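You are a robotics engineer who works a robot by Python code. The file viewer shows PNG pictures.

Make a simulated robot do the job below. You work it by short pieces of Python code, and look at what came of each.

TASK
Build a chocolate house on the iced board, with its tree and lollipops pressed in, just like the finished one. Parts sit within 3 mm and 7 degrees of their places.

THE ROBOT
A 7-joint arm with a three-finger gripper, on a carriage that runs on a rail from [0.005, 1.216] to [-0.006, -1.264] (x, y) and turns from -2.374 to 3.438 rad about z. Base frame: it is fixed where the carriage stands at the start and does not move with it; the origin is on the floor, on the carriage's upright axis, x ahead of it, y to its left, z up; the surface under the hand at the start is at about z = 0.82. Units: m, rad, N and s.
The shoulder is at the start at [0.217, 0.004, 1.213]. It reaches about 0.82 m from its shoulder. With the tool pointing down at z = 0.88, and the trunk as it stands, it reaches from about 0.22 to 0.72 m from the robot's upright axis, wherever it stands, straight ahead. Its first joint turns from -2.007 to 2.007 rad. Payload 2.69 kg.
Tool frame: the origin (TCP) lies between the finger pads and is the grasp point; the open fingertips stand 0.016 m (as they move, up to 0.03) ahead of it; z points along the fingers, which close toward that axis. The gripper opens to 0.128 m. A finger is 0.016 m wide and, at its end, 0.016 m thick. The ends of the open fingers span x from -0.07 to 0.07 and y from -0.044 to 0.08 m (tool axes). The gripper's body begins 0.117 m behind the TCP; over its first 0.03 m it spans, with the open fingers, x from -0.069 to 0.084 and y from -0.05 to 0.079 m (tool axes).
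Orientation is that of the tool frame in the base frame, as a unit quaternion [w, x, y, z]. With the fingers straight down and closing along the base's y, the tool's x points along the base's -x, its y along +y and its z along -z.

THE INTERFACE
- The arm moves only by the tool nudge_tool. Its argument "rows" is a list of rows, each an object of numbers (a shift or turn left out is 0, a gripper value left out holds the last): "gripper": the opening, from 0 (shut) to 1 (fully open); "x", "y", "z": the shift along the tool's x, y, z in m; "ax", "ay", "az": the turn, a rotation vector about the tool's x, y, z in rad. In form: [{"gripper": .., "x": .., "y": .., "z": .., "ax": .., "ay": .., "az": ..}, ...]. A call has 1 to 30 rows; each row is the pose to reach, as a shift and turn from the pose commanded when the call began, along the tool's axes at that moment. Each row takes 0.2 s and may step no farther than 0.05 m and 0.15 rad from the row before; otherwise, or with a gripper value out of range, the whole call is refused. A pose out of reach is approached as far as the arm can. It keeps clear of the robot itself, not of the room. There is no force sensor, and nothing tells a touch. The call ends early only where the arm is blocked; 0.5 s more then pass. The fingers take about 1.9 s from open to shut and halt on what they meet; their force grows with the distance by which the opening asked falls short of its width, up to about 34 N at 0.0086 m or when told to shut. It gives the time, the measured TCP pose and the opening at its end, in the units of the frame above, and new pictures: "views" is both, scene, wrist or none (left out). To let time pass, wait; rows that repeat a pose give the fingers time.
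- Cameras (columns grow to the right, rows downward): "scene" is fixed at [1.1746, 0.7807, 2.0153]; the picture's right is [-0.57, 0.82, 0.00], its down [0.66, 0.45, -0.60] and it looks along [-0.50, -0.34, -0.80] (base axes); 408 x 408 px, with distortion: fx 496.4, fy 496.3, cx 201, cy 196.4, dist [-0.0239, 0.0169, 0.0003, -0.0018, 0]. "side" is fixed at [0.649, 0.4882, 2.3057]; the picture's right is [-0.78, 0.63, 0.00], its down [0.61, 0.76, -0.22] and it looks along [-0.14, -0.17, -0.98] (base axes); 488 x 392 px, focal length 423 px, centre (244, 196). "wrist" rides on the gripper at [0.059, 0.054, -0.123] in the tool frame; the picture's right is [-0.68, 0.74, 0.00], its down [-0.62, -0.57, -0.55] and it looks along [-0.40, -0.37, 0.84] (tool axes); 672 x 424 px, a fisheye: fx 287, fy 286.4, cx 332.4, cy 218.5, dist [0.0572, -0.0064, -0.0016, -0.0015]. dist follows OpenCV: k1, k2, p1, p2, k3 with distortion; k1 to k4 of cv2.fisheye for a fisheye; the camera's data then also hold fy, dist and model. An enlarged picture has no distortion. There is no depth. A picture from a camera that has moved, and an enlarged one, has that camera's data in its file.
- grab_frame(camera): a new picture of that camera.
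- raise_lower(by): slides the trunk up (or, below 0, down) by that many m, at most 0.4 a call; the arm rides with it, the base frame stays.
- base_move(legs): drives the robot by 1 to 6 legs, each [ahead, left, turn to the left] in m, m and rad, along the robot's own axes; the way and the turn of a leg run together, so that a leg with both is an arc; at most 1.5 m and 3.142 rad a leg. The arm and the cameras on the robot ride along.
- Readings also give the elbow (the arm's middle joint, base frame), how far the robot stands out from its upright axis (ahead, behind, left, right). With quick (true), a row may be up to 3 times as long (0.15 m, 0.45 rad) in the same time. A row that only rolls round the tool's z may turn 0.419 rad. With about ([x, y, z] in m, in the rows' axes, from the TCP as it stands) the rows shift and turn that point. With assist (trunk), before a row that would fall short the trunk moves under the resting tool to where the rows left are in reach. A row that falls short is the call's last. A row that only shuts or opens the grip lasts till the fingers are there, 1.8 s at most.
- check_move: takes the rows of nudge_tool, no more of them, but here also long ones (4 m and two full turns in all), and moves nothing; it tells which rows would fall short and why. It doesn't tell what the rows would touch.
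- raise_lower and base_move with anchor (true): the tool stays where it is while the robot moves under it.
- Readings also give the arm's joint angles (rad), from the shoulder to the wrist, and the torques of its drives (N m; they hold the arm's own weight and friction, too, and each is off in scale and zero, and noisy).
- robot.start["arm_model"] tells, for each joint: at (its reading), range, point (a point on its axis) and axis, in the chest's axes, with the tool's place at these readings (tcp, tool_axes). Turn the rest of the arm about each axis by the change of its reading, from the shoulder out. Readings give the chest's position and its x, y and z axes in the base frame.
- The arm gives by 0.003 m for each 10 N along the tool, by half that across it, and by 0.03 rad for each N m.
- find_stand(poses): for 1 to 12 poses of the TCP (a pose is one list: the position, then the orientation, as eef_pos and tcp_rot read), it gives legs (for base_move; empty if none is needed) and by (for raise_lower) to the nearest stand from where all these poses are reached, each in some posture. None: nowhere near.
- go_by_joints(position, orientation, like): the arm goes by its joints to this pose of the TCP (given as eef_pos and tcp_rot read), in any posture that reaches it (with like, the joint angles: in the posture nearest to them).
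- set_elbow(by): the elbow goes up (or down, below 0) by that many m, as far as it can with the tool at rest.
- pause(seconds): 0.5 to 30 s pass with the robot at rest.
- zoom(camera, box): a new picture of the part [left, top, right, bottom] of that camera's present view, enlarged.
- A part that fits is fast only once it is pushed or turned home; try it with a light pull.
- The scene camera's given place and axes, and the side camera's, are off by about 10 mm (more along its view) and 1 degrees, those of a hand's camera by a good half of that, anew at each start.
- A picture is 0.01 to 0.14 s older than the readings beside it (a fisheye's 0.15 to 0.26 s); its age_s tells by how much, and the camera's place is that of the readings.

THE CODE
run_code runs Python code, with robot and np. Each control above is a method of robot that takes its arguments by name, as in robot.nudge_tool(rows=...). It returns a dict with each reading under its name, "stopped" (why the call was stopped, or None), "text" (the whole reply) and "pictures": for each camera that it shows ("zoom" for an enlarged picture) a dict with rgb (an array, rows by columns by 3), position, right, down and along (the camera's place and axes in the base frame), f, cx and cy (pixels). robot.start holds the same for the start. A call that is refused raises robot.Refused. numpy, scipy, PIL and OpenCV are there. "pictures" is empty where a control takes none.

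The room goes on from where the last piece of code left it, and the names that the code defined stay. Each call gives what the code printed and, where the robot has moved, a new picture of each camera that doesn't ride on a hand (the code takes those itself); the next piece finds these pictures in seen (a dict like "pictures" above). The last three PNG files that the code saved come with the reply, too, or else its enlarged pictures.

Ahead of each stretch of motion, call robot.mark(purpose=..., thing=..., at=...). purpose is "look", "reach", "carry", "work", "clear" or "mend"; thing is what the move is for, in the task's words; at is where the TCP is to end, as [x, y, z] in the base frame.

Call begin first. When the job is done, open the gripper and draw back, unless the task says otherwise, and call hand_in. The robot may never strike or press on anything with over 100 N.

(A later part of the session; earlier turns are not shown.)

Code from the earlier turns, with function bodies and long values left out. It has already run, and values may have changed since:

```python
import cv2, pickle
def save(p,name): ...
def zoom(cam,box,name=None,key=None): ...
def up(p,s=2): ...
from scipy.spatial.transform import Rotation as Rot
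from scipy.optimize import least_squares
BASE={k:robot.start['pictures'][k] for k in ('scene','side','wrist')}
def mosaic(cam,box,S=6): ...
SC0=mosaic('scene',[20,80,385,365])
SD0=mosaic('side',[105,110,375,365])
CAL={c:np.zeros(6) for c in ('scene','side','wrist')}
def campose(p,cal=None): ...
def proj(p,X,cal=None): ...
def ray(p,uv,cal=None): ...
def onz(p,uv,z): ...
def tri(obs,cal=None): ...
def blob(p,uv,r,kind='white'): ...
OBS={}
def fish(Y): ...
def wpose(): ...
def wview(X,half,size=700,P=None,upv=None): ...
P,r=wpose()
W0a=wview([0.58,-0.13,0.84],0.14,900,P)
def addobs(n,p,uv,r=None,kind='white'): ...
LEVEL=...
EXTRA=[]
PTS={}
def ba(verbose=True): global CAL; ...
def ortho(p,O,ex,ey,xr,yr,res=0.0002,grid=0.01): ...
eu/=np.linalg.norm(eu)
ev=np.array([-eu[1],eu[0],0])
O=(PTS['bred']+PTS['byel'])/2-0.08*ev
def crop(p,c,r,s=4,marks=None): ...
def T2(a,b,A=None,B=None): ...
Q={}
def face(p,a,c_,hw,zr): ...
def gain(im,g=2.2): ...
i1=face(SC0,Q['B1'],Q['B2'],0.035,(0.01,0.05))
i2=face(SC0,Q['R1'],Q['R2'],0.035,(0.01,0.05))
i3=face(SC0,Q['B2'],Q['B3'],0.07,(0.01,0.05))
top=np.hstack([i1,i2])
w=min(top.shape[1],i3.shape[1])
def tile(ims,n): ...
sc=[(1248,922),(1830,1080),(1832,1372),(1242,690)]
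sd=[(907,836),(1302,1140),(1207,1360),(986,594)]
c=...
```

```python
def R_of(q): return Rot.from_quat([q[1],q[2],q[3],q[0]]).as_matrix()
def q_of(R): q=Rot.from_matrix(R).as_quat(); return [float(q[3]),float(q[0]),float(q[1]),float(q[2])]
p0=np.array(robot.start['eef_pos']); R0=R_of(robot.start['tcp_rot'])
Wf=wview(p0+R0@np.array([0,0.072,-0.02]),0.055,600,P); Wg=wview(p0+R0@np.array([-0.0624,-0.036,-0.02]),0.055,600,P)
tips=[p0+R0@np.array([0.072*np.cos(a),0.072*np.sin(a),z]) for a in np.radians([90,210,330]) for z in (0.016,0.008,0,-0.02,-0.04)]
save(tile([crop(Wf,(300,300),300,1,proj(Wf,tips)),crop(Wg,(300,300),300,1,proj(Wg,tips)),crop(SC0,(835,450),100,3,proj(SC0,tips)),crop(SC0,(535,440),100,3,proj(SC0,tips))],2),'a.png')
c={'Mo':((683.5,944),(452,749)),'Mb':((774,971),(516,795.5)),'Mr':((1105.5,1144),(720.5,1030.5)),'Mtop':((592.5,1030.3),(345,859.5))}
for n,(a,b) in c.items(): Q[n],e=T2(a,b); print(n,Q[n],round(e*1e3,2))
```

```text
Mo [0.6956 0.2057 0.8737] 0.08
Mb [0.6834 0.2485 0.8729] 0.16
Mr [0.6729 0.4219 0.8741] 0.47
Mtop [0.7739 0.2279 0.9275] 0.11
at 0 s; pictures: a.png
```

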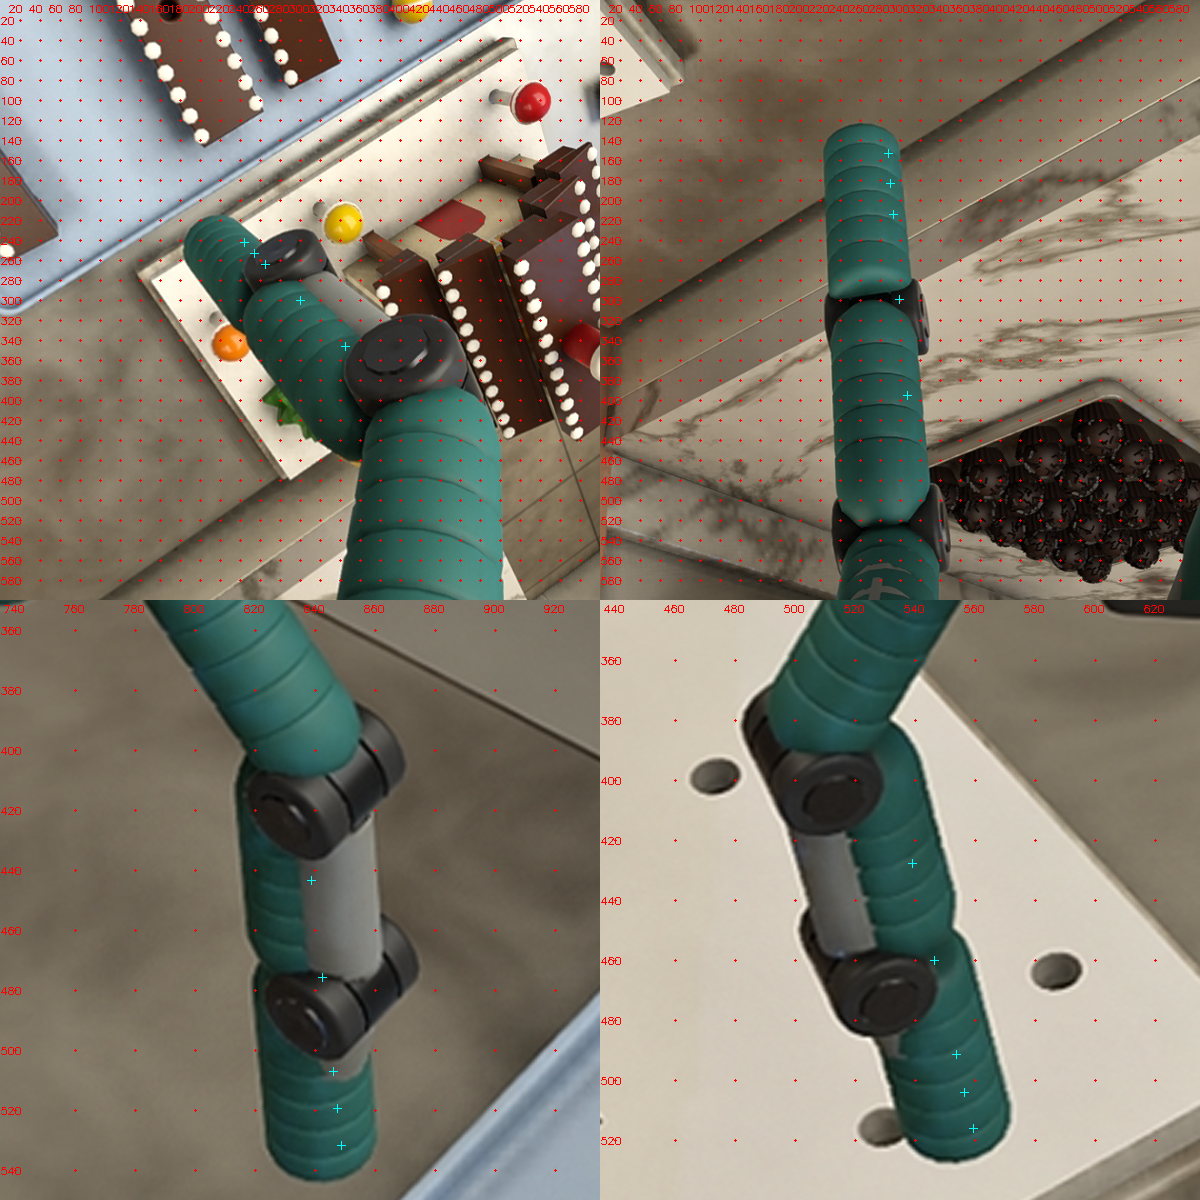

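```python
AM=robot.start['arm_model']; A_at=np.array(AM['at']); A_p=np.array(AM['point']); A_ax=np.array(AM['axis']); A_ax/=np.linalg.norm(A_ax,axis=1)[:,None]; A_rng=np.array(AM['range'])
def fk(q,chest=None,full=False):
    R=np.eye(3);t=np.zeros(3);pts=[]
    for i in range(7):
        pts.append(R@A_p[i]+t); Ri=Rot.from_rotvec(A_ax[i]*(q[i]-A_at[i])).as_matrix(); t=t+R@(A_p[i]-Ri@A_p[i]); R=R@Ri
    c=np.array(ST['chest position'] if chest is None else chest)
    out=(R@np.array(AM['tcp'])+t+c, R@np.array(AM['tool_axes']).T)
    return out+(np.array(pts)+c,) if full else out
def ik(p,R,q0,chest=None,w=0.002):
    def f(q):
        a,B=fk(q,chest); return np.concatenate([a-p,0.2*Rot.from_matrix(B@R.T).as_rotvec(),w*(q-q0)])
    s=least_squares(f,np.clip(q0,A_rng[:,0]+1e-3,A_rng[:,1]-1e-3),bounds=(A_rng[:,0],A_rng[:,1])); return s.x,np.linalg.norm(f(s.x)[:6])
ST=dict(robot.start)
def Rdown(psi,tilt=0):
    """tool pointing down, tool +y at azimuth psi (deg); tilt (deg) leans the tool z toward -y"""
    a=np.radians(psi); y=np.array([np.cos(a),np.sin(a),0]); z=np.array([0,0,-1.]); R=np.array([np.cross(y,z),y,z]).T
    return R@Rot.from_rotvec([np.radians(tilt),0,0]).as_matrix()
def cur(): return np.array(ST['eef_pos']),R_of(ST['tcp_rot'])
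def psi_of(R): return np.degrees(np.arctan2(R[1,1],R[0,1]))
LOG=[]
def upd(r,show=True):
    for k_ in r:
        if k_ not in('pictures',): ST[k_]=r[k_]
    p,R=cur(); LOG.append({k_:v for k_,v in r.items() if k_!='pictures'})
    if show: print('t=%.1f'%r['clock'],'p',p,'psi %.2f'%psi_of(R),'z',R[:,2],'open',r['opening'],'stop',r['stopped'],'\n   q',r['joint angles'],'tq',r['joint torques'])
    return r
CMD=[p0.copy(),R0.copy()]
def torows(poses,ref=None):
    p,R=ref or CMD; rows=[]
    for P_ in poses:
        d=R.T@(P_[0]-p); a=Rot.from_matrix(R.T@P_[1]).as_rotvec()
        row=dict(x=d[0],y=d[1],z=d[2],ax=a[0],ay=a[1],az=a[2])
        if len(P_)>2 and P_[2] is not None: row['gripper']=P_[2]
        rows.append({k_:float(v) for k_,v in row.items()})
    return rows
from scipy.spatial.transform import Slerp
def path(wps,v=0.22,w=0.7,blend=0.04,acc=0.6,vend=None,start=None):
    """wps: list of (p,R); polyline with rounded corners, sampled each 0.2 s with soft start and stop"""
    pts=[tuple(start or CMD)]+[(np.array(a,float),b) for a,b in wps]
    Pp=np.array([a for a,b in pts]); Rs=Rot.from_matrix([b for a,b in pts])
    seg=np.array([max(np.linalg.norm(Pp[i+1]-Pp[i]),(Rs[i].inv()*Rs[i+1]).magnitude()*v/w,1e-6) for i in range(len(pts)-1)])
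    S=np.concatenate([[0],np.cumsum(seg)]); L=S[-1]; sl=Slerp(S,Rs)
    def at(s):
        h=min(blend,s,L-s); ss=np.clip(np.linspace(s-h,s+h,21),0,L)
        return np.array([np.interp(ss,S,Pp[:,j]).mean() for j in range(3)]),sl(ss).mean().as_matrix()
    vm=min(v,np.sqrt(acc*L)); T=L/vm+vm/acc; n=max(1,int(np.ceil(T/0.2))); ta=vm/acc; out=[]
    for i in range(1,n+1):
        t=T*i/n; s=0.5*acc*t*t if t<ta else (L-0.5*acc*(T-t)**2 if t>T-ta else vm*(t-ta/2))
        out.append(at(min(s,L)))
    return out
def run(poses,grip=None,show=True,**kw):
    poses=[(a[0],a[1],(a[2] if len(a)>2 else None)) for a in poses]
    if grip is not None: poses[0]=(poses[0][0],poses[0][1],grip)
    while poses:
        ch,poses=poses[:30],poses[30:]
        r=robot.nudge_tool(rows=torows(ch),**kw); upd(r,show and not poses)
        if r['stopped']:
            print('STOPPED',r['text']); CMD[:]=cur(); return r
        CMD[:]=[ch[-1][0].copy(),ch[-1][1].copy()]
    return r
def go(wps,grip=None,**kw):
    pk={k_:kw.pop(k_) for k_ in ('v','w','blend','acc') if k_ in kw}
    return run(path(wps,**pk),grip,**kw)
def G(width): return float(np.clip(width/0.128,0,1))
def base_to(y,**kw):
    dy=y-ST['robot x, y, heading'][1]
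    r=robot.base_move(legs=[[0,float(dy),0]],**kw); upd(r); print('   base',r['robot x, y, heading'],r['chest position'],r['chest axes'][0]); CMD[:]=cur(); return r
q0=np.array(ST['joint angles']); print(fk(q0))
for name,p,ps,yb in [('w1',(0.535,0.507,0.88),180,0.35),('w1',(0.535,0.507,0.88),180,0.25),('g2',(0.6,0.66,0.92),180,0.42),('wfar',(0.649,-0.166,0.89),162,0.0),('wfar',(0.649,-0.166,0.89),162,0.05)]:
    print(name,ik(np.array(p),Rdown(ps),q0,(0,yb,1.2331)))
print(robot.find_stand(poses=[[0.535,0.507,0.88]+q_of(Rdown(180)),[0.649,-0.166,0.89]+q_of(Rdown(162))]))
```

```text
(array([0.5709, 0.1512, 1.0687]), array([[-1.    , -0.0001, -0.0004],
       [-0.0001,  1.    , -0.0002],
       [ 0.0004, -0.0002, -1.    ]]))
w1 (array([ 0.1614, -0.6794,  0.9667,  1.8293, -0.1026,  0.3999, -1.1521]), np.float64(0.00010149347965238385))
w1 (array([-0.0367, -0.632 ,  1.0359,  1.6173, -0.1452,  0.5659, -1.0456]), np.float64(6.701990852760676e-05))
g2 (array([-0.064 , -0.4765,  1.0347,  1.3736, -0.224 ,  0.8535, -1.2534]), np.float64(6.557744436346308e-05))
wfar (array([ 0.4614, -0.2505,  1.1464,  1.2605, -0.2246,  0.855 , -1.691 ]), np.float64(9.291097524981061e-05))
wfar (array([ 0.5035, -0.2024,  1.1948,  1.1401, -0.2494,  0.9403, -1.806 ]), np.float64(0.0001078132861975379))
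{'stopped': None, 'text': 'legs: None\nby: None', 'legs': None, 'by': None, 'pictures': {}}
at 0 s; pictures: scene, side
```

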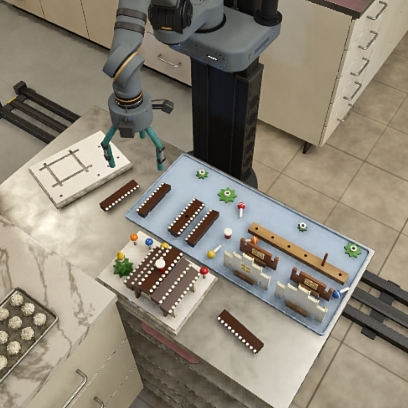

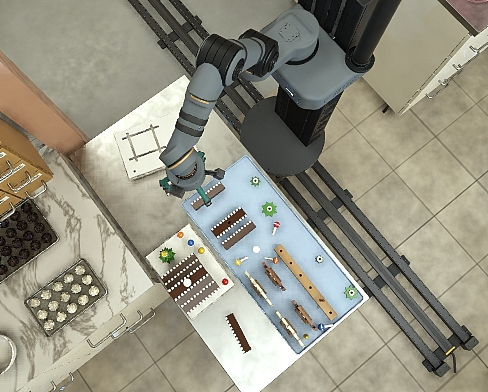

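```python
W0d=wview([0.58,0.03,0.83],0.09,800,P); Wh=wview(p0+R0@np.array([0.0624,-0.036,-0.02]),0.055,600,P)
robot.mark(purpose='reach',thing='first side wall of the chocolate house',at=[0.535,0.507,0.88])
base_to(0.31)
P1,_=wpose(); save(P1,'a.png')
W1a=wview([0.56,0.30,0.84],0.11,900,P1); W1b=wview([0.53,0.55,0.85],0.13,900,P1)
names=list(PTS)
def marks(p): 
    U=proj(p,np.array([PTS[n] for n in PTS])); return U
save(tile([crop(w,(450,450),450,1,marks(w)) for w in (W1a,W1b)],2),'b.png')
```

```text
t=2.5 p [0.573  0.4634 1.0691] psi 90.00 z [ 0.  0. -1.] open 0.1279 stop None 
   q [-0.024, -0.37, 0.539, 1.681, -0.291, 1.079, 0.103] tq [0.24, 1.22, -16.5, -5.18, -0.19, 0.04, 0.13]
   base [0.0015, 0.3125, 0.0] [0.0004, 0.3138, 1.2334] [1.0, -0.0014, 0.0]
at 3 s; pictures: scene, side, a.png, b.png
```

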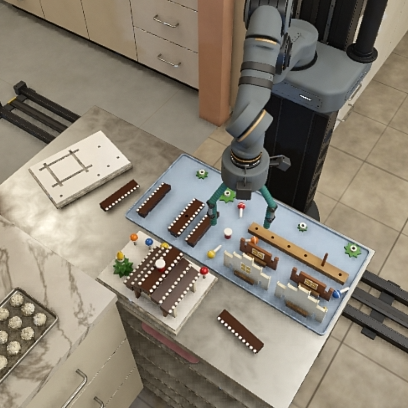

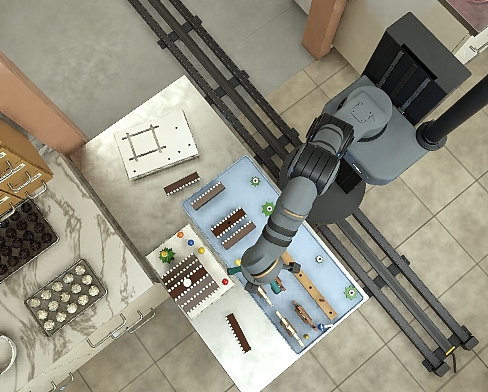

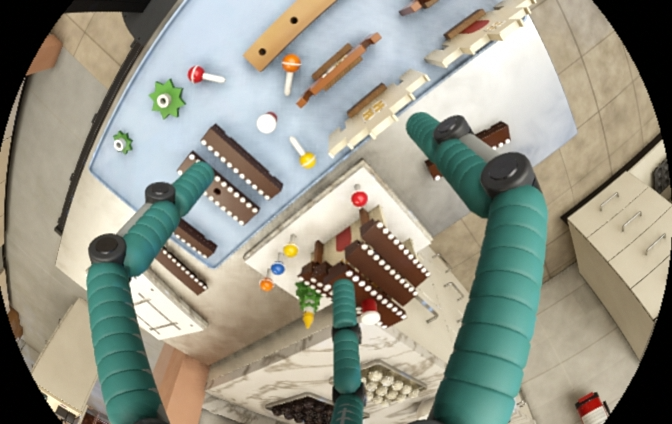

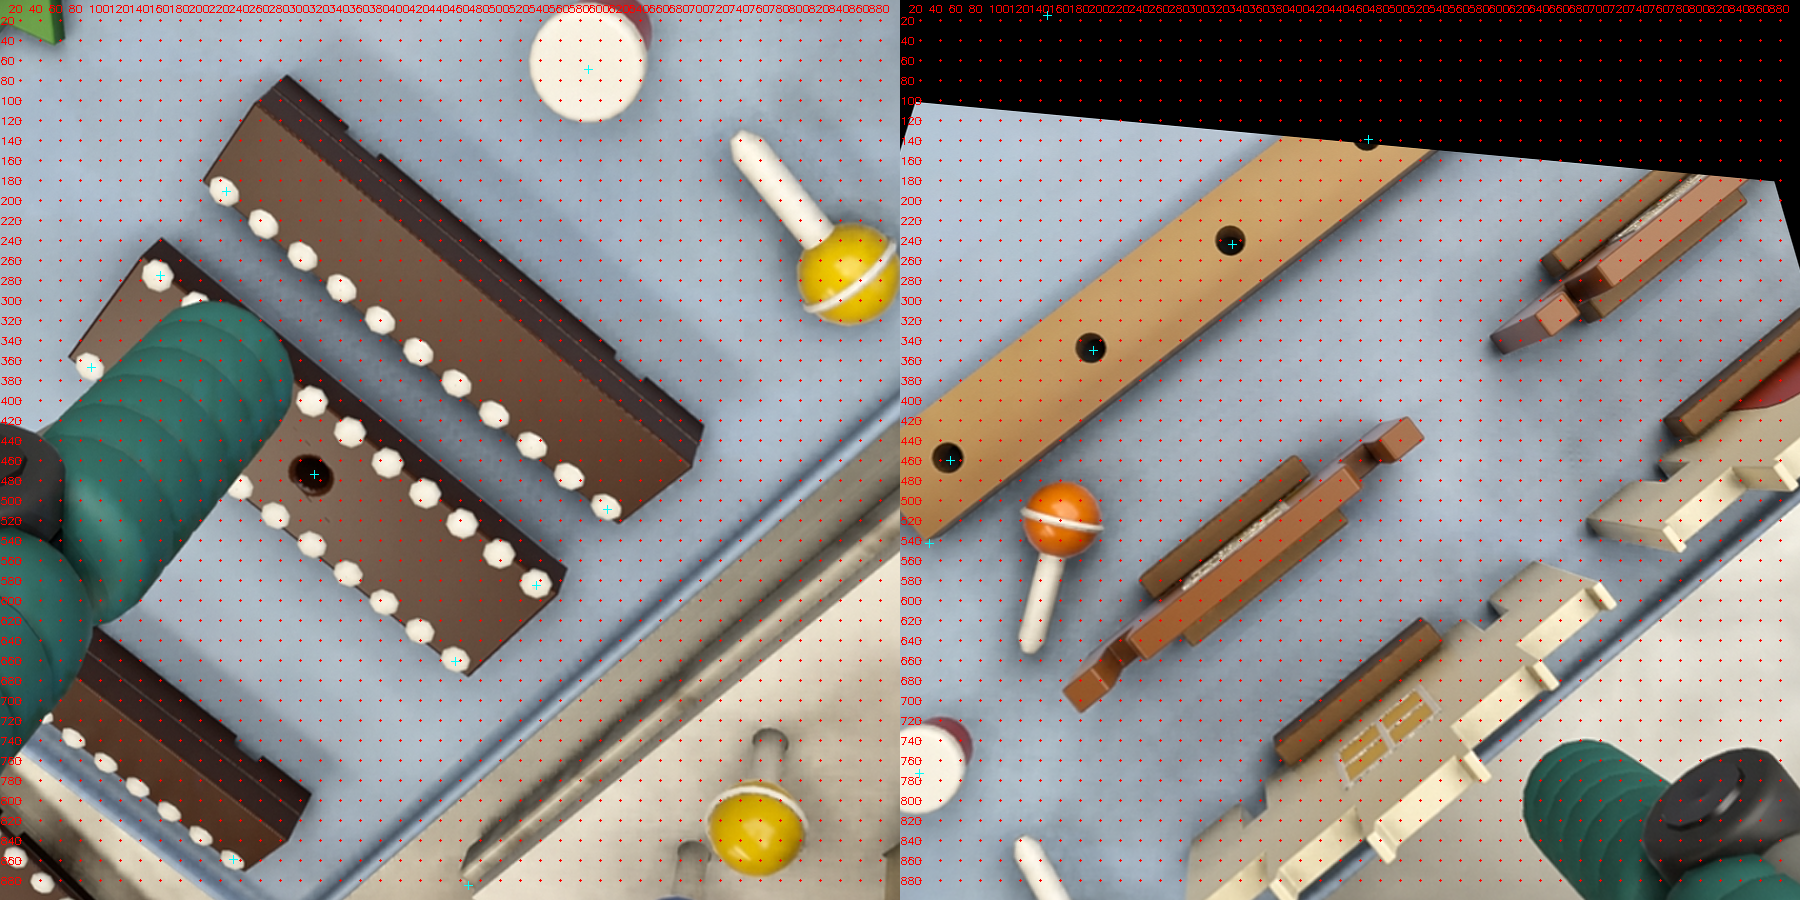

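```python
print(ST['tcp_rot'],{k_:v for k_,v in P1.items() if k_ in('position','right','down','along')})
SD1=mosaic('side',[110,112,230,215]); SC1=mosaic('scene',[25,125,145,215])
def pr(p,n): return proj(p,PTS[n])
def board(u,v,z=0): return O+eu*u+ev*v+np.array([0,0,z])
PTS['bblu']=board(-0.1077,0.0675); PTS['btree']=board(-0.1274,-0.0224)
for n in ('bred','byel','bora','bblu','btree'):
    OBS[n]=[o for o in OBS.get(n,[]) if o[0]['cam']=='wrist']
def hole(p,X,rad=0.0045,show=None):
    """centre of a round hole lying in a level plane, by edge fit on a rectified patch"""
    res=0.0001; h=rad*1.8; im=ortho(p,X,[1,0,0],[0,1,0],(-h,h),(-h,h),res,0).astype(np.float32).mean(2); im=cv2.GaussianBlur(im,(0,0),1.5)
    c=np.array([h/res,h/res])
    for it in range(3):
        a=np.linspace(0,2*np.pi,72,endpoint=False); rr=np.arange(rad/res*(0.6 if it==0 else 0.8),rad/res*(1.5 if it==0 else 1.3),0.25)
        xs=c[0]+np.outer(np.cos(a),rr); ys=c[1]+np.outer(np.sin(a),rr)
        pf=cv2.remap(im,xs.astype(np.float32),ys.astype(np.float32),cv2.INTER_LINEAR,borderMode=cv2.BORDER_REPLICATE); g=np.gradient(pf,axis=1); j=g.argmax(1)
        E=np.stack([xs[np.arange(72),j],ys[np.arange(72),j]],1)
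        s=least_squares(lambda x:np.hypot(*(E-x[:2]).T)-x[2],[c[0],c[1],rad/res],loss='cauchy',f_scale=1.0); c=s.x[:2]
    Xc=np.array(X)+np.array([c[0]*res-h,h-c[1]*res,0]); return proj(p,Xc),s.x[2]*res,np.median(abs(s.fun))*res,Xc
def addhole(n,p,rad=0.0045):
    uv,r,e,Xc=hole(p,PTS[n],rad); ok=e<0.00015 and abs(r-rad)<0.0008
    print(n,p['cam'],'r %.2f e %.2f'%(r*1e3,e*1e3),(Xc-PTS[n])[:2]*1e3,ok)
    if ok: OBS.setdefault(n,[]); OBS[n]=[o for o in OBS[n] if o[0] is not p]+[(p,uv)]
for n in ('bred','byel','bora','bblu','btree'):
    addhole(n,SD1); addhole(n,SC1)
for n in ('bred','byel','bora'): addhole(n,W0a)
for n in ('h1','h2','h3','h4','h6'): addhole(n,SD0); addhole(n,SC0)
for n in ('h1','h2','h3'): addhole(n,W1b)
for n,uv in dict(pB_10=(223,190),pB_0=(606,507),pRb_10=(157,274),pRb_0=(536,583),pRa_10=(90,366),pRa_0=(455,659),pA_0=(232,859),chim=(589,62)).items(): addobs(n,W1a,uv)
LEVEL[1]=['bred','byel','bora','bblu','btree']; OBS.pop('bc1')
D=ba()
W1c=wview([0.75,0.36,0.92],0.10,800,P1)
save(tile([crop(W1c,(400,400),400,1,marks(W1c))],1),'a.png'); save(SD1,'b.png')
```

```text
[0.0, 0.0, 1.0, 0.0] {'position': array([0.5136, 0.5187, 1.1917]), 'right': array([ 0.6781,  0.7349, -0.0013]), 'down': array([ 0.6149, -0.5665,  0.5485]), 'along': array([ 0.4024, -0.3727, -0.8361])}
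bred side r 4.44 e 0.04 [-0.001  -0.0596] True
bred scene r 4.47 e 0.03 [-0.2251 -0.3971] True
byel side r 4.45 e 0.04 [-0.1208 -0.296 ] True
byel scene r 4.46 e 0.02 [ 0.1334 -0.0953] True
bora side r 4.43 e 0.04 [-0.2825 -0.1659] True
bora scene r 4.46 e 0.04 [0.0892 0.1867] True
bblu side r 4.43 e 0.04 [-0.2726  0.1026] True
bblu scene r 4.47 e 0.03 [0.0185 0.3434] True
btree side r 4.43 e 0.04 [-0.2483 -0.1129] True
btree scene r 4.47 e 0.03 [-0.0082  0.1035] True
bred wrist r 4.41 e 0.04 [-0.0065  0.1467] True
byel wrist r 4.43 e 0.03 [-0.1551 -0.0843] True
bora wrist r 4.43 e 0.05 [-0.1174 -0.0579] True
h1 side r 4.46 e 0.04 [-0.021  -0.0855] True
h1 scene r 4.44 e 0.03 [-0.0925  0.0757] True
h2 side r 4.45 e 0.05 [ 0.041  -0.0813] True
h2 scene r 4.46 e 0.04 [-0.0119  0.0355] True
h3 side r 4.45 e 0.04 [-0.0163 -0.0686] True
h3 scene r 4.47 e 0.03 [-0.0757  0.0072] True
h4 side r 4.47 e 0.04 [-0.0438 -0.0612] True
h4 scene r 4.47 e 0.03 [-0.0278  0.0007] True
h6 side r 4.45 e 0.03 [ 0.0022 -0.0777] True
h6 scene r 4.46 e 0.03 [-0.0133  0.0793] True
h1 wrist r 4.42 e 0.03 [-0.9848 -0.2575] True
h2 wrist r 4.43 e 0.02 [-1.0469 -0.0306] True
h3 wrist r 4.46 e 0.03 [-1.1913  0.1534] True
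{'scene': array([ 0.0004, -0.0065,  0.0037, -0.0097,  0.0029, -0.0102]), 'side': array([ 0.0001,  0.0012, -0.0054, -0.001 , -0.006 ,  0.0122]), 'wrist': array([-0.013 ,  0.0046, -0.0039,  0.0007, -0.0017, -0.004 ])}
sd [0.0026 0.0017 0.0015 0.0046 0.0048 0.0052 0.0029 0.003  0.001  0.005  0.0048 0.0059 0.0027 0.002  0.0014 0.0037 0.004  0.0062]
worst [(np.float64(0.64), 'chim'), (np.float64(0.49), 's4'), (np.float64(0.36), 'pRa_10'), (np.float64(0.33), 'm3_10'), (np.float64(0.31), 'm1_10'), (np.float64(0.25), 'pA_0'), (np.float64(0.24), 'pA_10'), (np.float64(0.23), 'm5_10')]
at 3 s; pictures: a.png, b.png
```

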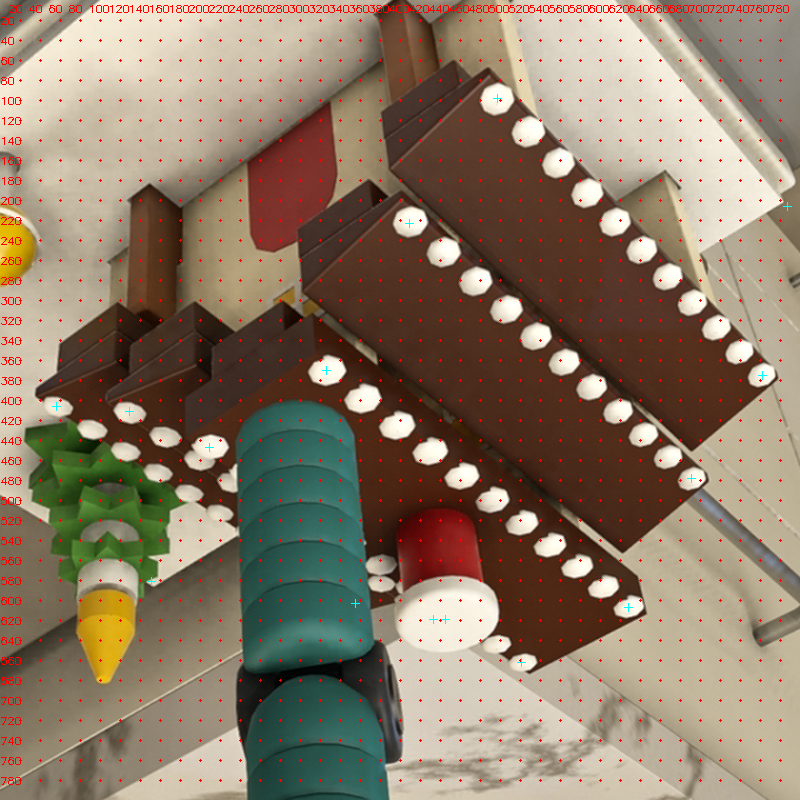

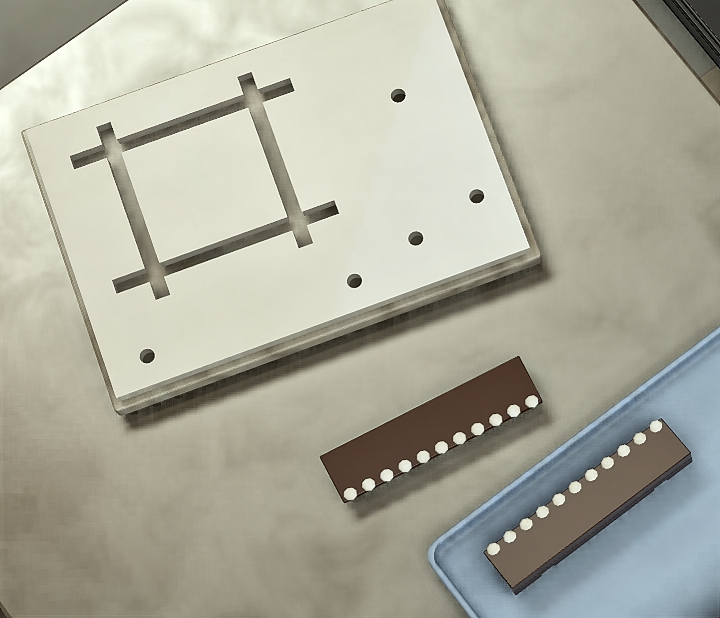

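```python
for n,uv in dict(m6_10=(497,99),m6_0=(762,375),m5_10=(410,222),m5_0=(692,478),m4_10=(327,370),m4_0=(628,607),m3_10=(210,446),m2_10=(129,412),m1_10=(57,406)).items(): addobs(n,W1c,uv)
OBS.pop('chim'); OBS.pop('mchim')
# nominal hand-eye from the start, to read the TCP from a wrist picture with more digits
Rc0=np.array([BASE['wrist'][a] for a in('right','down','along')]).T
def teal(im):
    f=im.astype(np.float32); return (f[...,1]-f[...,0])/(f[...,1]+f[...,0]+20)
def sil(p,score,thr,X,rad,excl=None):
    """outline points of the blob (score>thr) near the 3D point X"""
    from skimage import measure
def outline(p,score,thr,X,rad):
    c=proj(p,X); R,t=campose(p); rp=rad*p['f']/np.linalg.norm(X-t)
    s=cv2.resize(cv2.GaussianBlur(score,(0,0),0.7),None,fx=3,fy=3,interpolation=cv2.INTER_LINEAR)
    cs,_=cv2.findContours((s>thr).astype(np.uint8),cv2.RETR_LIST,cv2.CHAIN_APPROX_NONE)
    E=np.concatenate([q[:,0] for q in cs if len(q)>150]).astype(float); E=(E+0.5)/3-0.5
    return E[np.linalg.norm(E-c,axis=1)<rp]
def sdf_cyl(X,c,ax,r,rho,L=0.06):
    """rounded cylinder with its flat end centred at c, body along -ax"""
    Y=X-c; h=Y@ax; rr=np.linalg.norm(Y-h[...,None]*ax,axis=-1)
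    a=rr-(r-rho); b=np.abs(h+L/2)-(L/2-rho)
    return np.minimum(np.maximum(a,b),0)+np.hypot(np.maximum(a,0),np.maximum(b,0))-rho
def raymin(p,E,c,f,cal=None,span=0.03,n=61):
    t,d=ray(p,E,cal); s0=d@(c-t); S=s0[:,None]+np.linspace(-span,span,n); V=f(t+d[:,None]*S[...,None])
    j=V.argmin(1); s1=S[np.arange(len(j)),j]; S=s1[:,None]+np.linspace(-1,1,11)*2*span/(n-1)
    return f(t+d[:,None]*S[...,None]).min(1)
FANG=np.radians([90,210,330])
def tipc(p_,R_,d,zt,j): return p_+R_@np.array([d*np.cos(FANG[j]),d*np.sin(FANG[j]),zt])
FS=[]
for pic,j,X in [(Wf,0,onz(Wf,(212,250),1.056)),(Wg,1,onz(Wg,(262,160),1.058)),(Wh,2,None),(SC0,0,onz(SC0,(841,528),1.056)),(SC0,1,onz(SC0,(553,512),1.056))]:
    if X is None: X=tipc(p0,R0,0.072,0.016,j)
    E=outline(pic,teal(pic['rgb']),0.11,X,0.0125); FS.append((pic,j,E[::max(1,len(E)//60)]))
save(tile([crop(pic,E.mean(0),70 if pic['cam']=='wrist' else 35,3 if pic['cam']=='wrist' else 6,E[::2]) for pic,j,E in FS],3),'a.png')
```

```text
at 3 s; pictures: a.png
```

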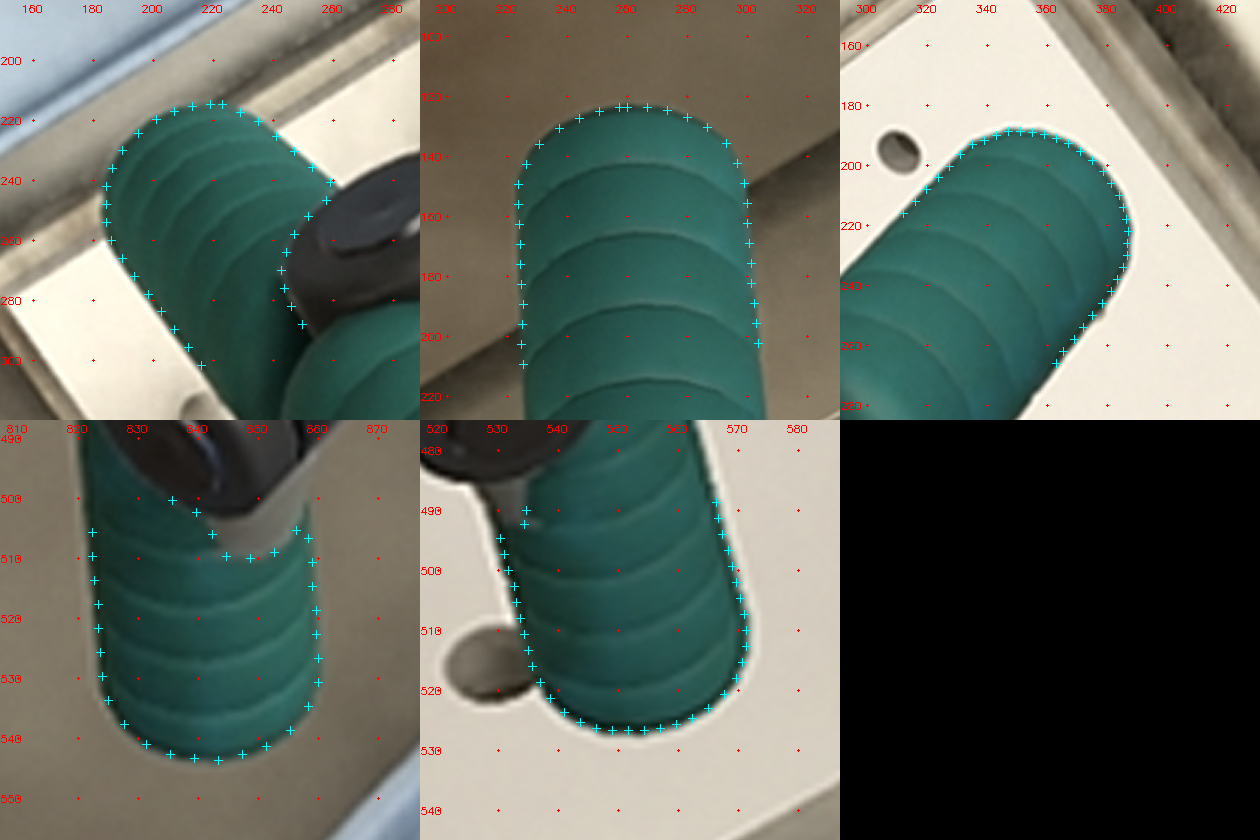

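```python
FS[0]=(FS[0][0],0,FS[0][2][~((FS[0][2][:,0]>238)&(FS[0][2][:,1]>240))])
FS[3]=(FS[3][0],0,FS[3][2][~((FS[3][2][:,0]>828)&(FS[3][2][:,0]<857.5)&(FS[3][2][:,1]<513))])
FS[4]=(FS[4][0],1,FS[4][2][~((FS[4][2][:,0]<540)&(FS[4][2][:,1]<494))])
RHO=[0.003]
def fres(cal,pts):
    out=[]
    for pic,j,E in FS:
        c=tipc(p0,R0,0.072,0.016,j)
        out.append(raymin(pic,E[::2],c,lambda X:sdf_cyl(X,c,R0[:,2],0.008,RHO[0]),cal)/0.0006)
    return np.concatenate(out)
EXTRA[:]=[fres]
for rho in (0.002,0.004,0.006):
    RHO[0]=rho; D=ba(False); e=fres(CAL,None)*0.6; print(rho,'rms',np.sqrt((e**2).mean()).round(3),e.mean().round(3),CAL, PTS['byel'],PTS['h1'],max(D.values()))
```

```text
0.002 rms 0.318 -0.192 {'scene': array([-0.0007, -0.0068,  0.0045, -0.0058,  0.0023, -0.016 ]), 'side': array([-0.0007,  0.0007, -0.0049,  0.0018, -0.0029,  0.0074]), 'wrist': array([-0.0146,  0.0048, -0.0031,  0.0056, -0.002 , -0.009 ])} [ 0.567  -0.0416  0.8427] [0.4611 0.4634 0.84  ] 0.4863824588034078
0.004 rms 0.304 -0.176 {'scene': array([-0.0002, -0.0065,  0.0043, -0.0061,  0.0021, -0.0171]), 'side': array([-0.0003,  0.0012, -0.005 ,  0.0012, -0.0027,  0.0059]), 'wrist': array([-0.014 ,  0.0043, -0.0034,  0.0057, -0.0011, -0.0101])} [ 0.5669 -0.0416  0.8441] [0.4609 0.4634 0.8415] 0.4871859660126907
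0.006 rms 0.299 -0.161 {'scene': array([ 0.0003, -0.0062,  0.0041, -0.0065,  0.0019, -0.0182]), 'side': array([ 0.0001,  0.0017, -0.0051,  0.0005, -0.0025,  0.0045]), 'wrist': array([-0.0134,  0.0039, -0.0037,  0.0057, -0.0002, -0.0112])} [ 0.5667 -0.0416  0.8454] [0.4608 0.4634 0.8429] 0.48749947320726456
at 3 s; pictures: none, as the robot has not moved
```

```python
RHO[0]=0.004; D=ba(False)
class Part:
    def __init__(s,poly,half,axes):
        s.poly=np.array(poly)*1e-3; s.half=half*1e-3; s.A=np.array(axes,float) # rows: directions of a,b,c in the part frame
        s.lo=s.poly.min(0)-0.001; m=np.zeros((int((s.poly.max(0)-s.lo)[1]/1e-4)+20,int((s.poly.max(0)-s.lo)[0]/1e-4)+20),np.uint8)
        cv2.fillPoly(m,[np.round((s.poly-s.lo)/1e-4).astype(np.int32)],1); s.m=cv2.erode(m,np.ones((3,3)))
        E=[]; n=len(s.poly)
        for i in range(n):
            a,b=s.poly[i],s.poly[(i+1)%n]
            for c in(-s.half,s.half): E.append((np.r_[a,c]@s.A,np.r_[b,c]@s.A))
            E.append((np.r_[a,-s.half]@s.A,np.r_[a,s.half]@s.A))
        s.E=E; S=[];T=[]
        for a,b in E:
            L=np.linalg.norm(b-a)
            if L<0.0028: continue
            k_=max(1,int((L-0.002)/0.0025))
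            for t in (np.arange(k_)+0.5)/k_: S.append(a+(b-a)*(0.001+t*(L-0.002))/L); T.append((b-a)/L)
        s.S=np.array(S); s.T=np.array(T)
    def inside(s,X):
        Y=X@s.A.T; ij=np.round((Y[...,:2]-s.lo)/1e-4).astype(int); ok=(ij>=0).all(-1)&(ij[...,0]<s.m.shape[1])&(ij[...,1]<s.m.shape[0])&(abs(Y[...,2])<s.half-1e-4)
        out=np.zeros(ok.shape,bool); out[ok]=s.m[ij[ok][:,1],ij[ok][:,0]]>0; return out
    def visible(s,cam):
        d=cam-s.S; d/=np.linalg.norm(d,axis=1)[:,None]
        return ~s.inside(s.S[:,None]+d[:,None]*np.arange(0.0005,0.12,0.001)[:,None]).any(1)
def sym(h): return h+[(-a,b) for a,b in h[::-1]]
WALL=Part(sym([(57.5,0),(57.5,57),(47.7,57),(46.5,55),(46.5,29),(37.5,29),(37.5,55),(36.3,57)]),3.5,[[1,0,0],[0,0,1],[0,1,0]])
GABLE=Part(sym([(39.3,0),(40.5,2),(40.5,30),(49.5,30),(49.5,2),(50.7,0),(69,0),(69,68),(66,68),(66,63),(42,63),(42,88),(39,88),(39,83),(15.3,83),(15.3,108),(12.3,108),(12.3,103)]),3.5,[[1,0,0],[0,0,1],[0,1,0]])
# plank: x along its length, +y toward the high (inner) side, origin mid-width at the bottom
PLANK=Part([(-7,0),(14.5,0),(14.5,21.5),(-14.5,13.3),(-14.5,11),(-7,10)],65.5,[[0,1,0],[0,0,1],[1,0,0]])
RIDGE=Part(sym([(10.75,0),(10.75,11),(19,11),(19,23)]),65.5,[[0,1,0],[0,0,1],[1,0,0]])
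def Rz(deg): return Rot.from_rotvec([0,0,np.radians(deg)]).as_matrix()
def fingermask(p):
    if 'fm' not in p:
        m=(teal(p['rgb'])>0.13)&(p['rgb'][...,2].astype(int)>p['rgb'][...,0].astype(int)+8)&(p['rgb'][...,1].astype(int)>=p['rgb'][...,2].astype(int)-6)
        p['fm']=cv2.dilate(cv2.morphologyEx(m.astype(np.uint8),cv2.MORPH_OPEN,np.ones((3,3))),np.ones((9,9)))
    return p['fm']
def fit(part,t,R,pics,dof=(0,1,2,5),rng=(0.003,0.0015,0.0008,0.0006),sel=None,show=True,prior=None):
    t=np.array(t,float); R=R.copy()
    for rg in rng:
        data=[]
        for p in pics:
            if 'fl' not in p: p['fl']=cv2.GaussianBlur(np.sqrt(p['rgb'].astype(np.float32))*16,(0,0),0.8)
            Rc,c=campose(p); v=part.visible(R.T@(c-t))
            if sel is not None: v&=sel(part.S,p)
            S=part.S[v]; X=S@R.T+t; U=proj(p,X); Tn=proj(p,X+part.T[v]@R.T*1e-3)-U; ln=np.linalg.norm(Tn,axis=1); Tn/=ln[:,None]; N=np.stack([-Tn[:,1],Tn[:,0]],1)
            mpp=np.linalg.norm(t-c)/p['f']; k_=max(rg/mpp,2.0); o=np.arange(-k_-1,k_+1.01,0.25); pf=0
            for a in(-1.5,0,1.5):
                G_=(U[:,None]+a*Tn[:,None]+o[None,:,None]*N[:,None]).astype(np.float32); pf=pf+cv2.remap(p['fl'],G_[...,0],G_[...,1],cv2.INTER_CUBIC)/3
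            g=np.linalg.norm(pf[:,4:]-pf[:,:-4],axis=2); oo=o[2:-2]; j=(g*np.exp(-0.5*(oo/k_)**2)).argmax(1); gm=g[np.arange(len(j)),j]
            H,W=p['rgb'].shape[:2]; M=U+oo[j][:,None]*N; ok=(gm>5)&(j>0)&(j<len(oo)-1)&(M>6).all(1)&(M[:,0]<W-6)&(M[:,1]<H-6)&(ln*mpp>0.0003)
            Mi=np.round(M).astype(int).clip(0,[W-1,H-1]); ok&=fingermask(p)[Mi[:,1],Mi[:,0]]==0
            data.append((p,S[ok],M[ok],N[ok],mpp,np.minimum(1,gm[ok]/15)))
        def pose(x):
            y=np.zeros(6); y[list(dof)]=x; return t+y[:3],Rot.from_rotvec(y[3:]).as_matrix()@R
        def res(x):
            t_,R_=pose(x); return np.concatenate([((proj(p,S@R_.T+t_)-M)*N).sum(1)*mpp*w*1e3 for p,S,M,N,mpp,w in data]+[x*np.array([100,100,100,5,5,5])[list(dof)]])
        s=least_squares(res,np.zeros(len(dof)),loss='cauchy',f_scale=max(0.15,rg*200),x_scale=0.001); t,R=pose(s.x)
    if show: print('fit t',t,'yaw %.2f'%np.degrees(np.arctan2(R[1,0],R[0,0])),'up',R[:,2],'med %.2f n'%np.median(abs(s.fun)),[len(d[1]) for d in data])
    return t,R
def draw(p,part,t,R,pad=15,size=600):
    X=part.S@R.T+t; Rc,c=campose(p); U=proj(p,X); v=part.visible(R.T@(c-t)); lo=U.min(0)-pad; hi=U.max(0)+pad; s=size/(hi-lo).max()
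    im=cv2.warpAffine(p['rgb'],np.array([[s,0,-s*lo[0]],[0,s,-s*lo[1]]]),(size,size),flags=cv2.INTER_CUBIC)
    for u in (U[v]-lo)*s: cv2.circle(im,(int(round(u[0])),int(round(u[1]))),1,(0,255,0),-1)
    return im
OB={}
OB['w1']=fit(WALL,[0.536,0.513,0.8235],Rz(89.7),[SC0,SD0,W1b],dof=range(6))
OB['g1']=fit(GABLE,[0.602,0.5125,0.8235],Rz(89.7),[SC0,SD0,W1b],dof=range(6))
OB['w2']=fit(WALL,[0.537,0.667,0.8235],Rz(89.7),[SC0,SD0],dof=range(6),rng=(0.005,0.003,0.0015,0.0008,0.0006))
OB['g2']=fit(GABLE,[0.603,0.667,0.8235],Rz(89.7),[SC0,SD0],dof=range(6),rng=(0.005,0.003,0.0015,0.0008,0.0006))
save(tile([draw(p,pt,*OB[n],size=400) for p in (SC0,SD0) for n,pt in(('w1',WALL),('g1',GABLE),('w2',WALL),('g2',GABLE))],4),'a.png')
```

```text
fit t [0.536  0.5131 0.8242] yaw 90.17 up [0.0063 0.005  1.    ] med 0.21 n [250, 146, 137]
fit t [0.6022 0.5132 0.8247] yaw 90.01 up [-0.0098 -0.0011  1.    ] med 0.17 n [355, 178, 223]
fit t [0.5372 0.6612 0.8239] yaw 90.52 up [-0.0037  0.026   0.9997] med 0.19 n [146, 116]
fit t [0.6027 0.6696 0.8243] yaw 89.79 up [-0.0041  0.0035  1.    ] med 0.13 n [192, 163]
at 3 s; pictures: a.png
```

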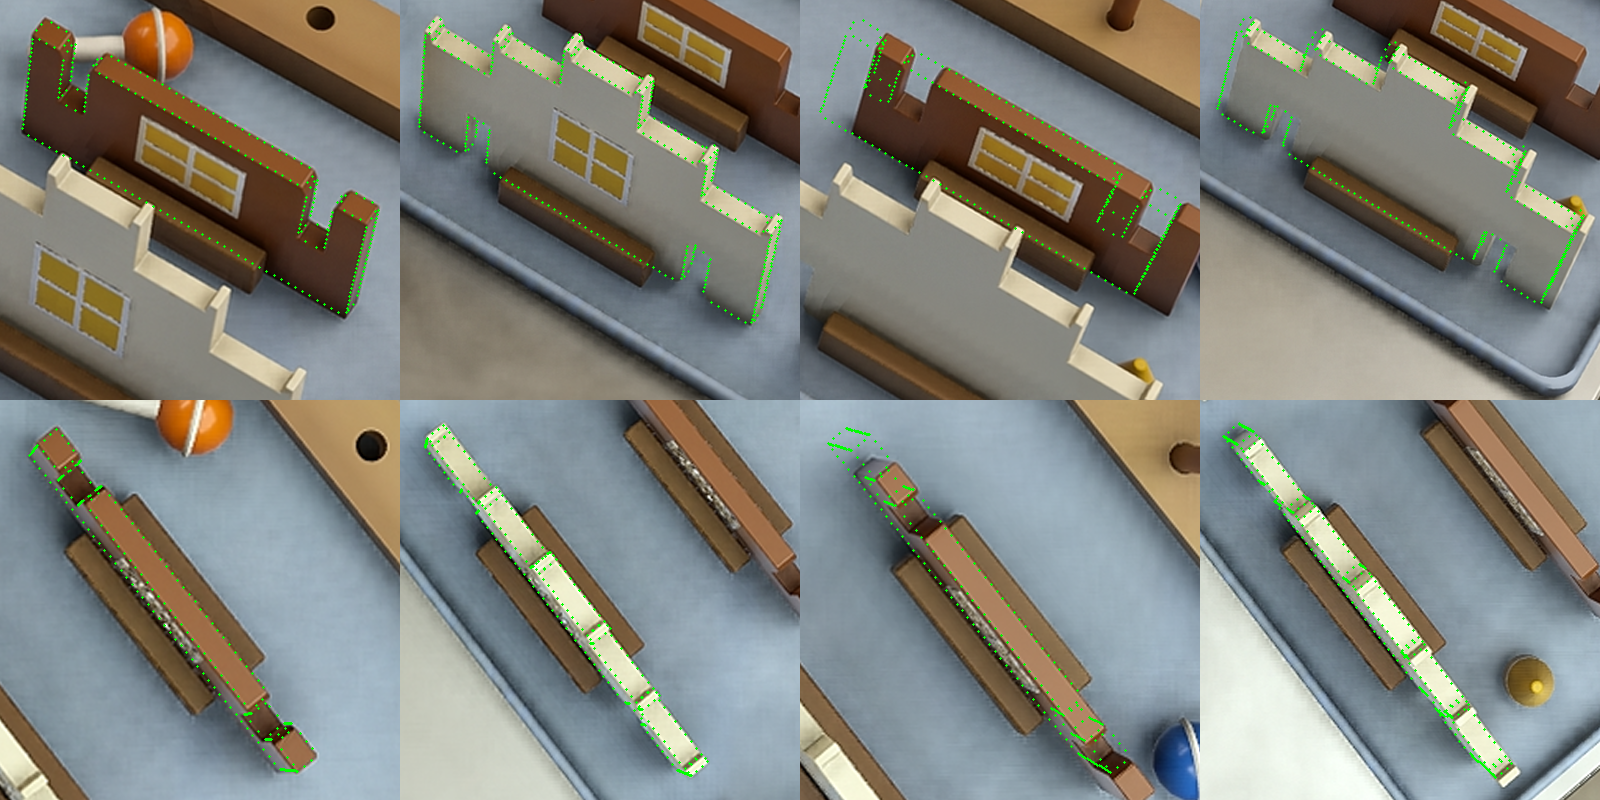

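```python
OB['w2']=fit(WALL,[0.5372,0.673,0.824],Rz(90),[SC0,SD0],dof=range(6))
OB['g2']=fit(GABLE,[0.6027,0.673,0.8243],Rz(90),[SC0,SD0],dof=range(6))
def tcp_from(P):
    Rc=np.array([P[a] for a in('right','down','along')]).T; R=Rc@HE[0].T; U,_,Vt=np.linalg.svd(R); R=U@Vt
    return np.array(P['position'])-R@HE[1],R
Rc1=np.array([P1[a] for a in('right','down','along')]).T
HE=[R0.T@Rc0,R0.T@(np.array(BASE['wrist']['position'])-p0)]; print(HE, R0.T@Rc1, R0.T@(np.array(P1['position'])-ST['eef_pos']))
CMD[1]=Rdown(90-0.06)
go([([0.5398,0.5131,0.975],Rdown(180)),([0.5398,0.5131,0.94],Rdown(180))],grip=G(0.032))
P2,_=wpose(); save(P2,'a.png'); print(P2['position'],tcp_from(P2),ST['tcp_rot'])
W2a=wview([0.536,0.513,0.87],0.075,900,P2); W2b=wview([0.56,0.62,0.85],0.13,900,P2)
save(tile([draw(W2a,WALL,*OB['w1'],size=800),crop(W2b,(450,450),400,1,marks(W2b))],2),'b.png')
```

```text
fit t [0.5374 0.6732 0.824 ] yaw 90.03 up [-0.0067  0.0096  0.9999] med 0.26 n [267, 143]
fit t [0.6027 0.673  0.8243] yaw 89.82 up [-0.0036  0.0032  1.    ] med 0.15 n [347, 174]
[array([[-0.6776, -0.6149, -0.4033],
       [ 0.7354, -0.5665, -0.3719],
       [ 0.0003, -0.5486,  0.836 ]]), array([ 0.0591,  0.0557, -0.1226])] [[-0.6781 -0.6149 -0.4024]
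 [ 0.7349 -0.5665 -0.3727]
 [ 0.0013 -0.5485  0.8361]] [ 0.0594  0.0553 -0.1226]
t=5.8 p [0.5405 0.5134 0.9379] psi 179.84 z [-0.     -0.0028 -1.    ] open 0.032 stop None 
   q [0.059, -0.635, 0.833, 1.777, -0.161, 0.621, -1.152] tq [0.72, 0.33, -17.99, -3.47, -0.04, -0.2, 0.14]
[0.4849 0.4559 1.0607] (array([0.5403, 0.5149, 0.9379]), array([[ 0.0005, -1.    , -0.0023],
       [-1.    , -0.0005, -0.0014],
       [ 0.0014,  0.0023, -1.    ]])) [-0.001, -0.706, 0.708, -0.001]
at 6 s; pictures: scene, side, a.png, b.png
```

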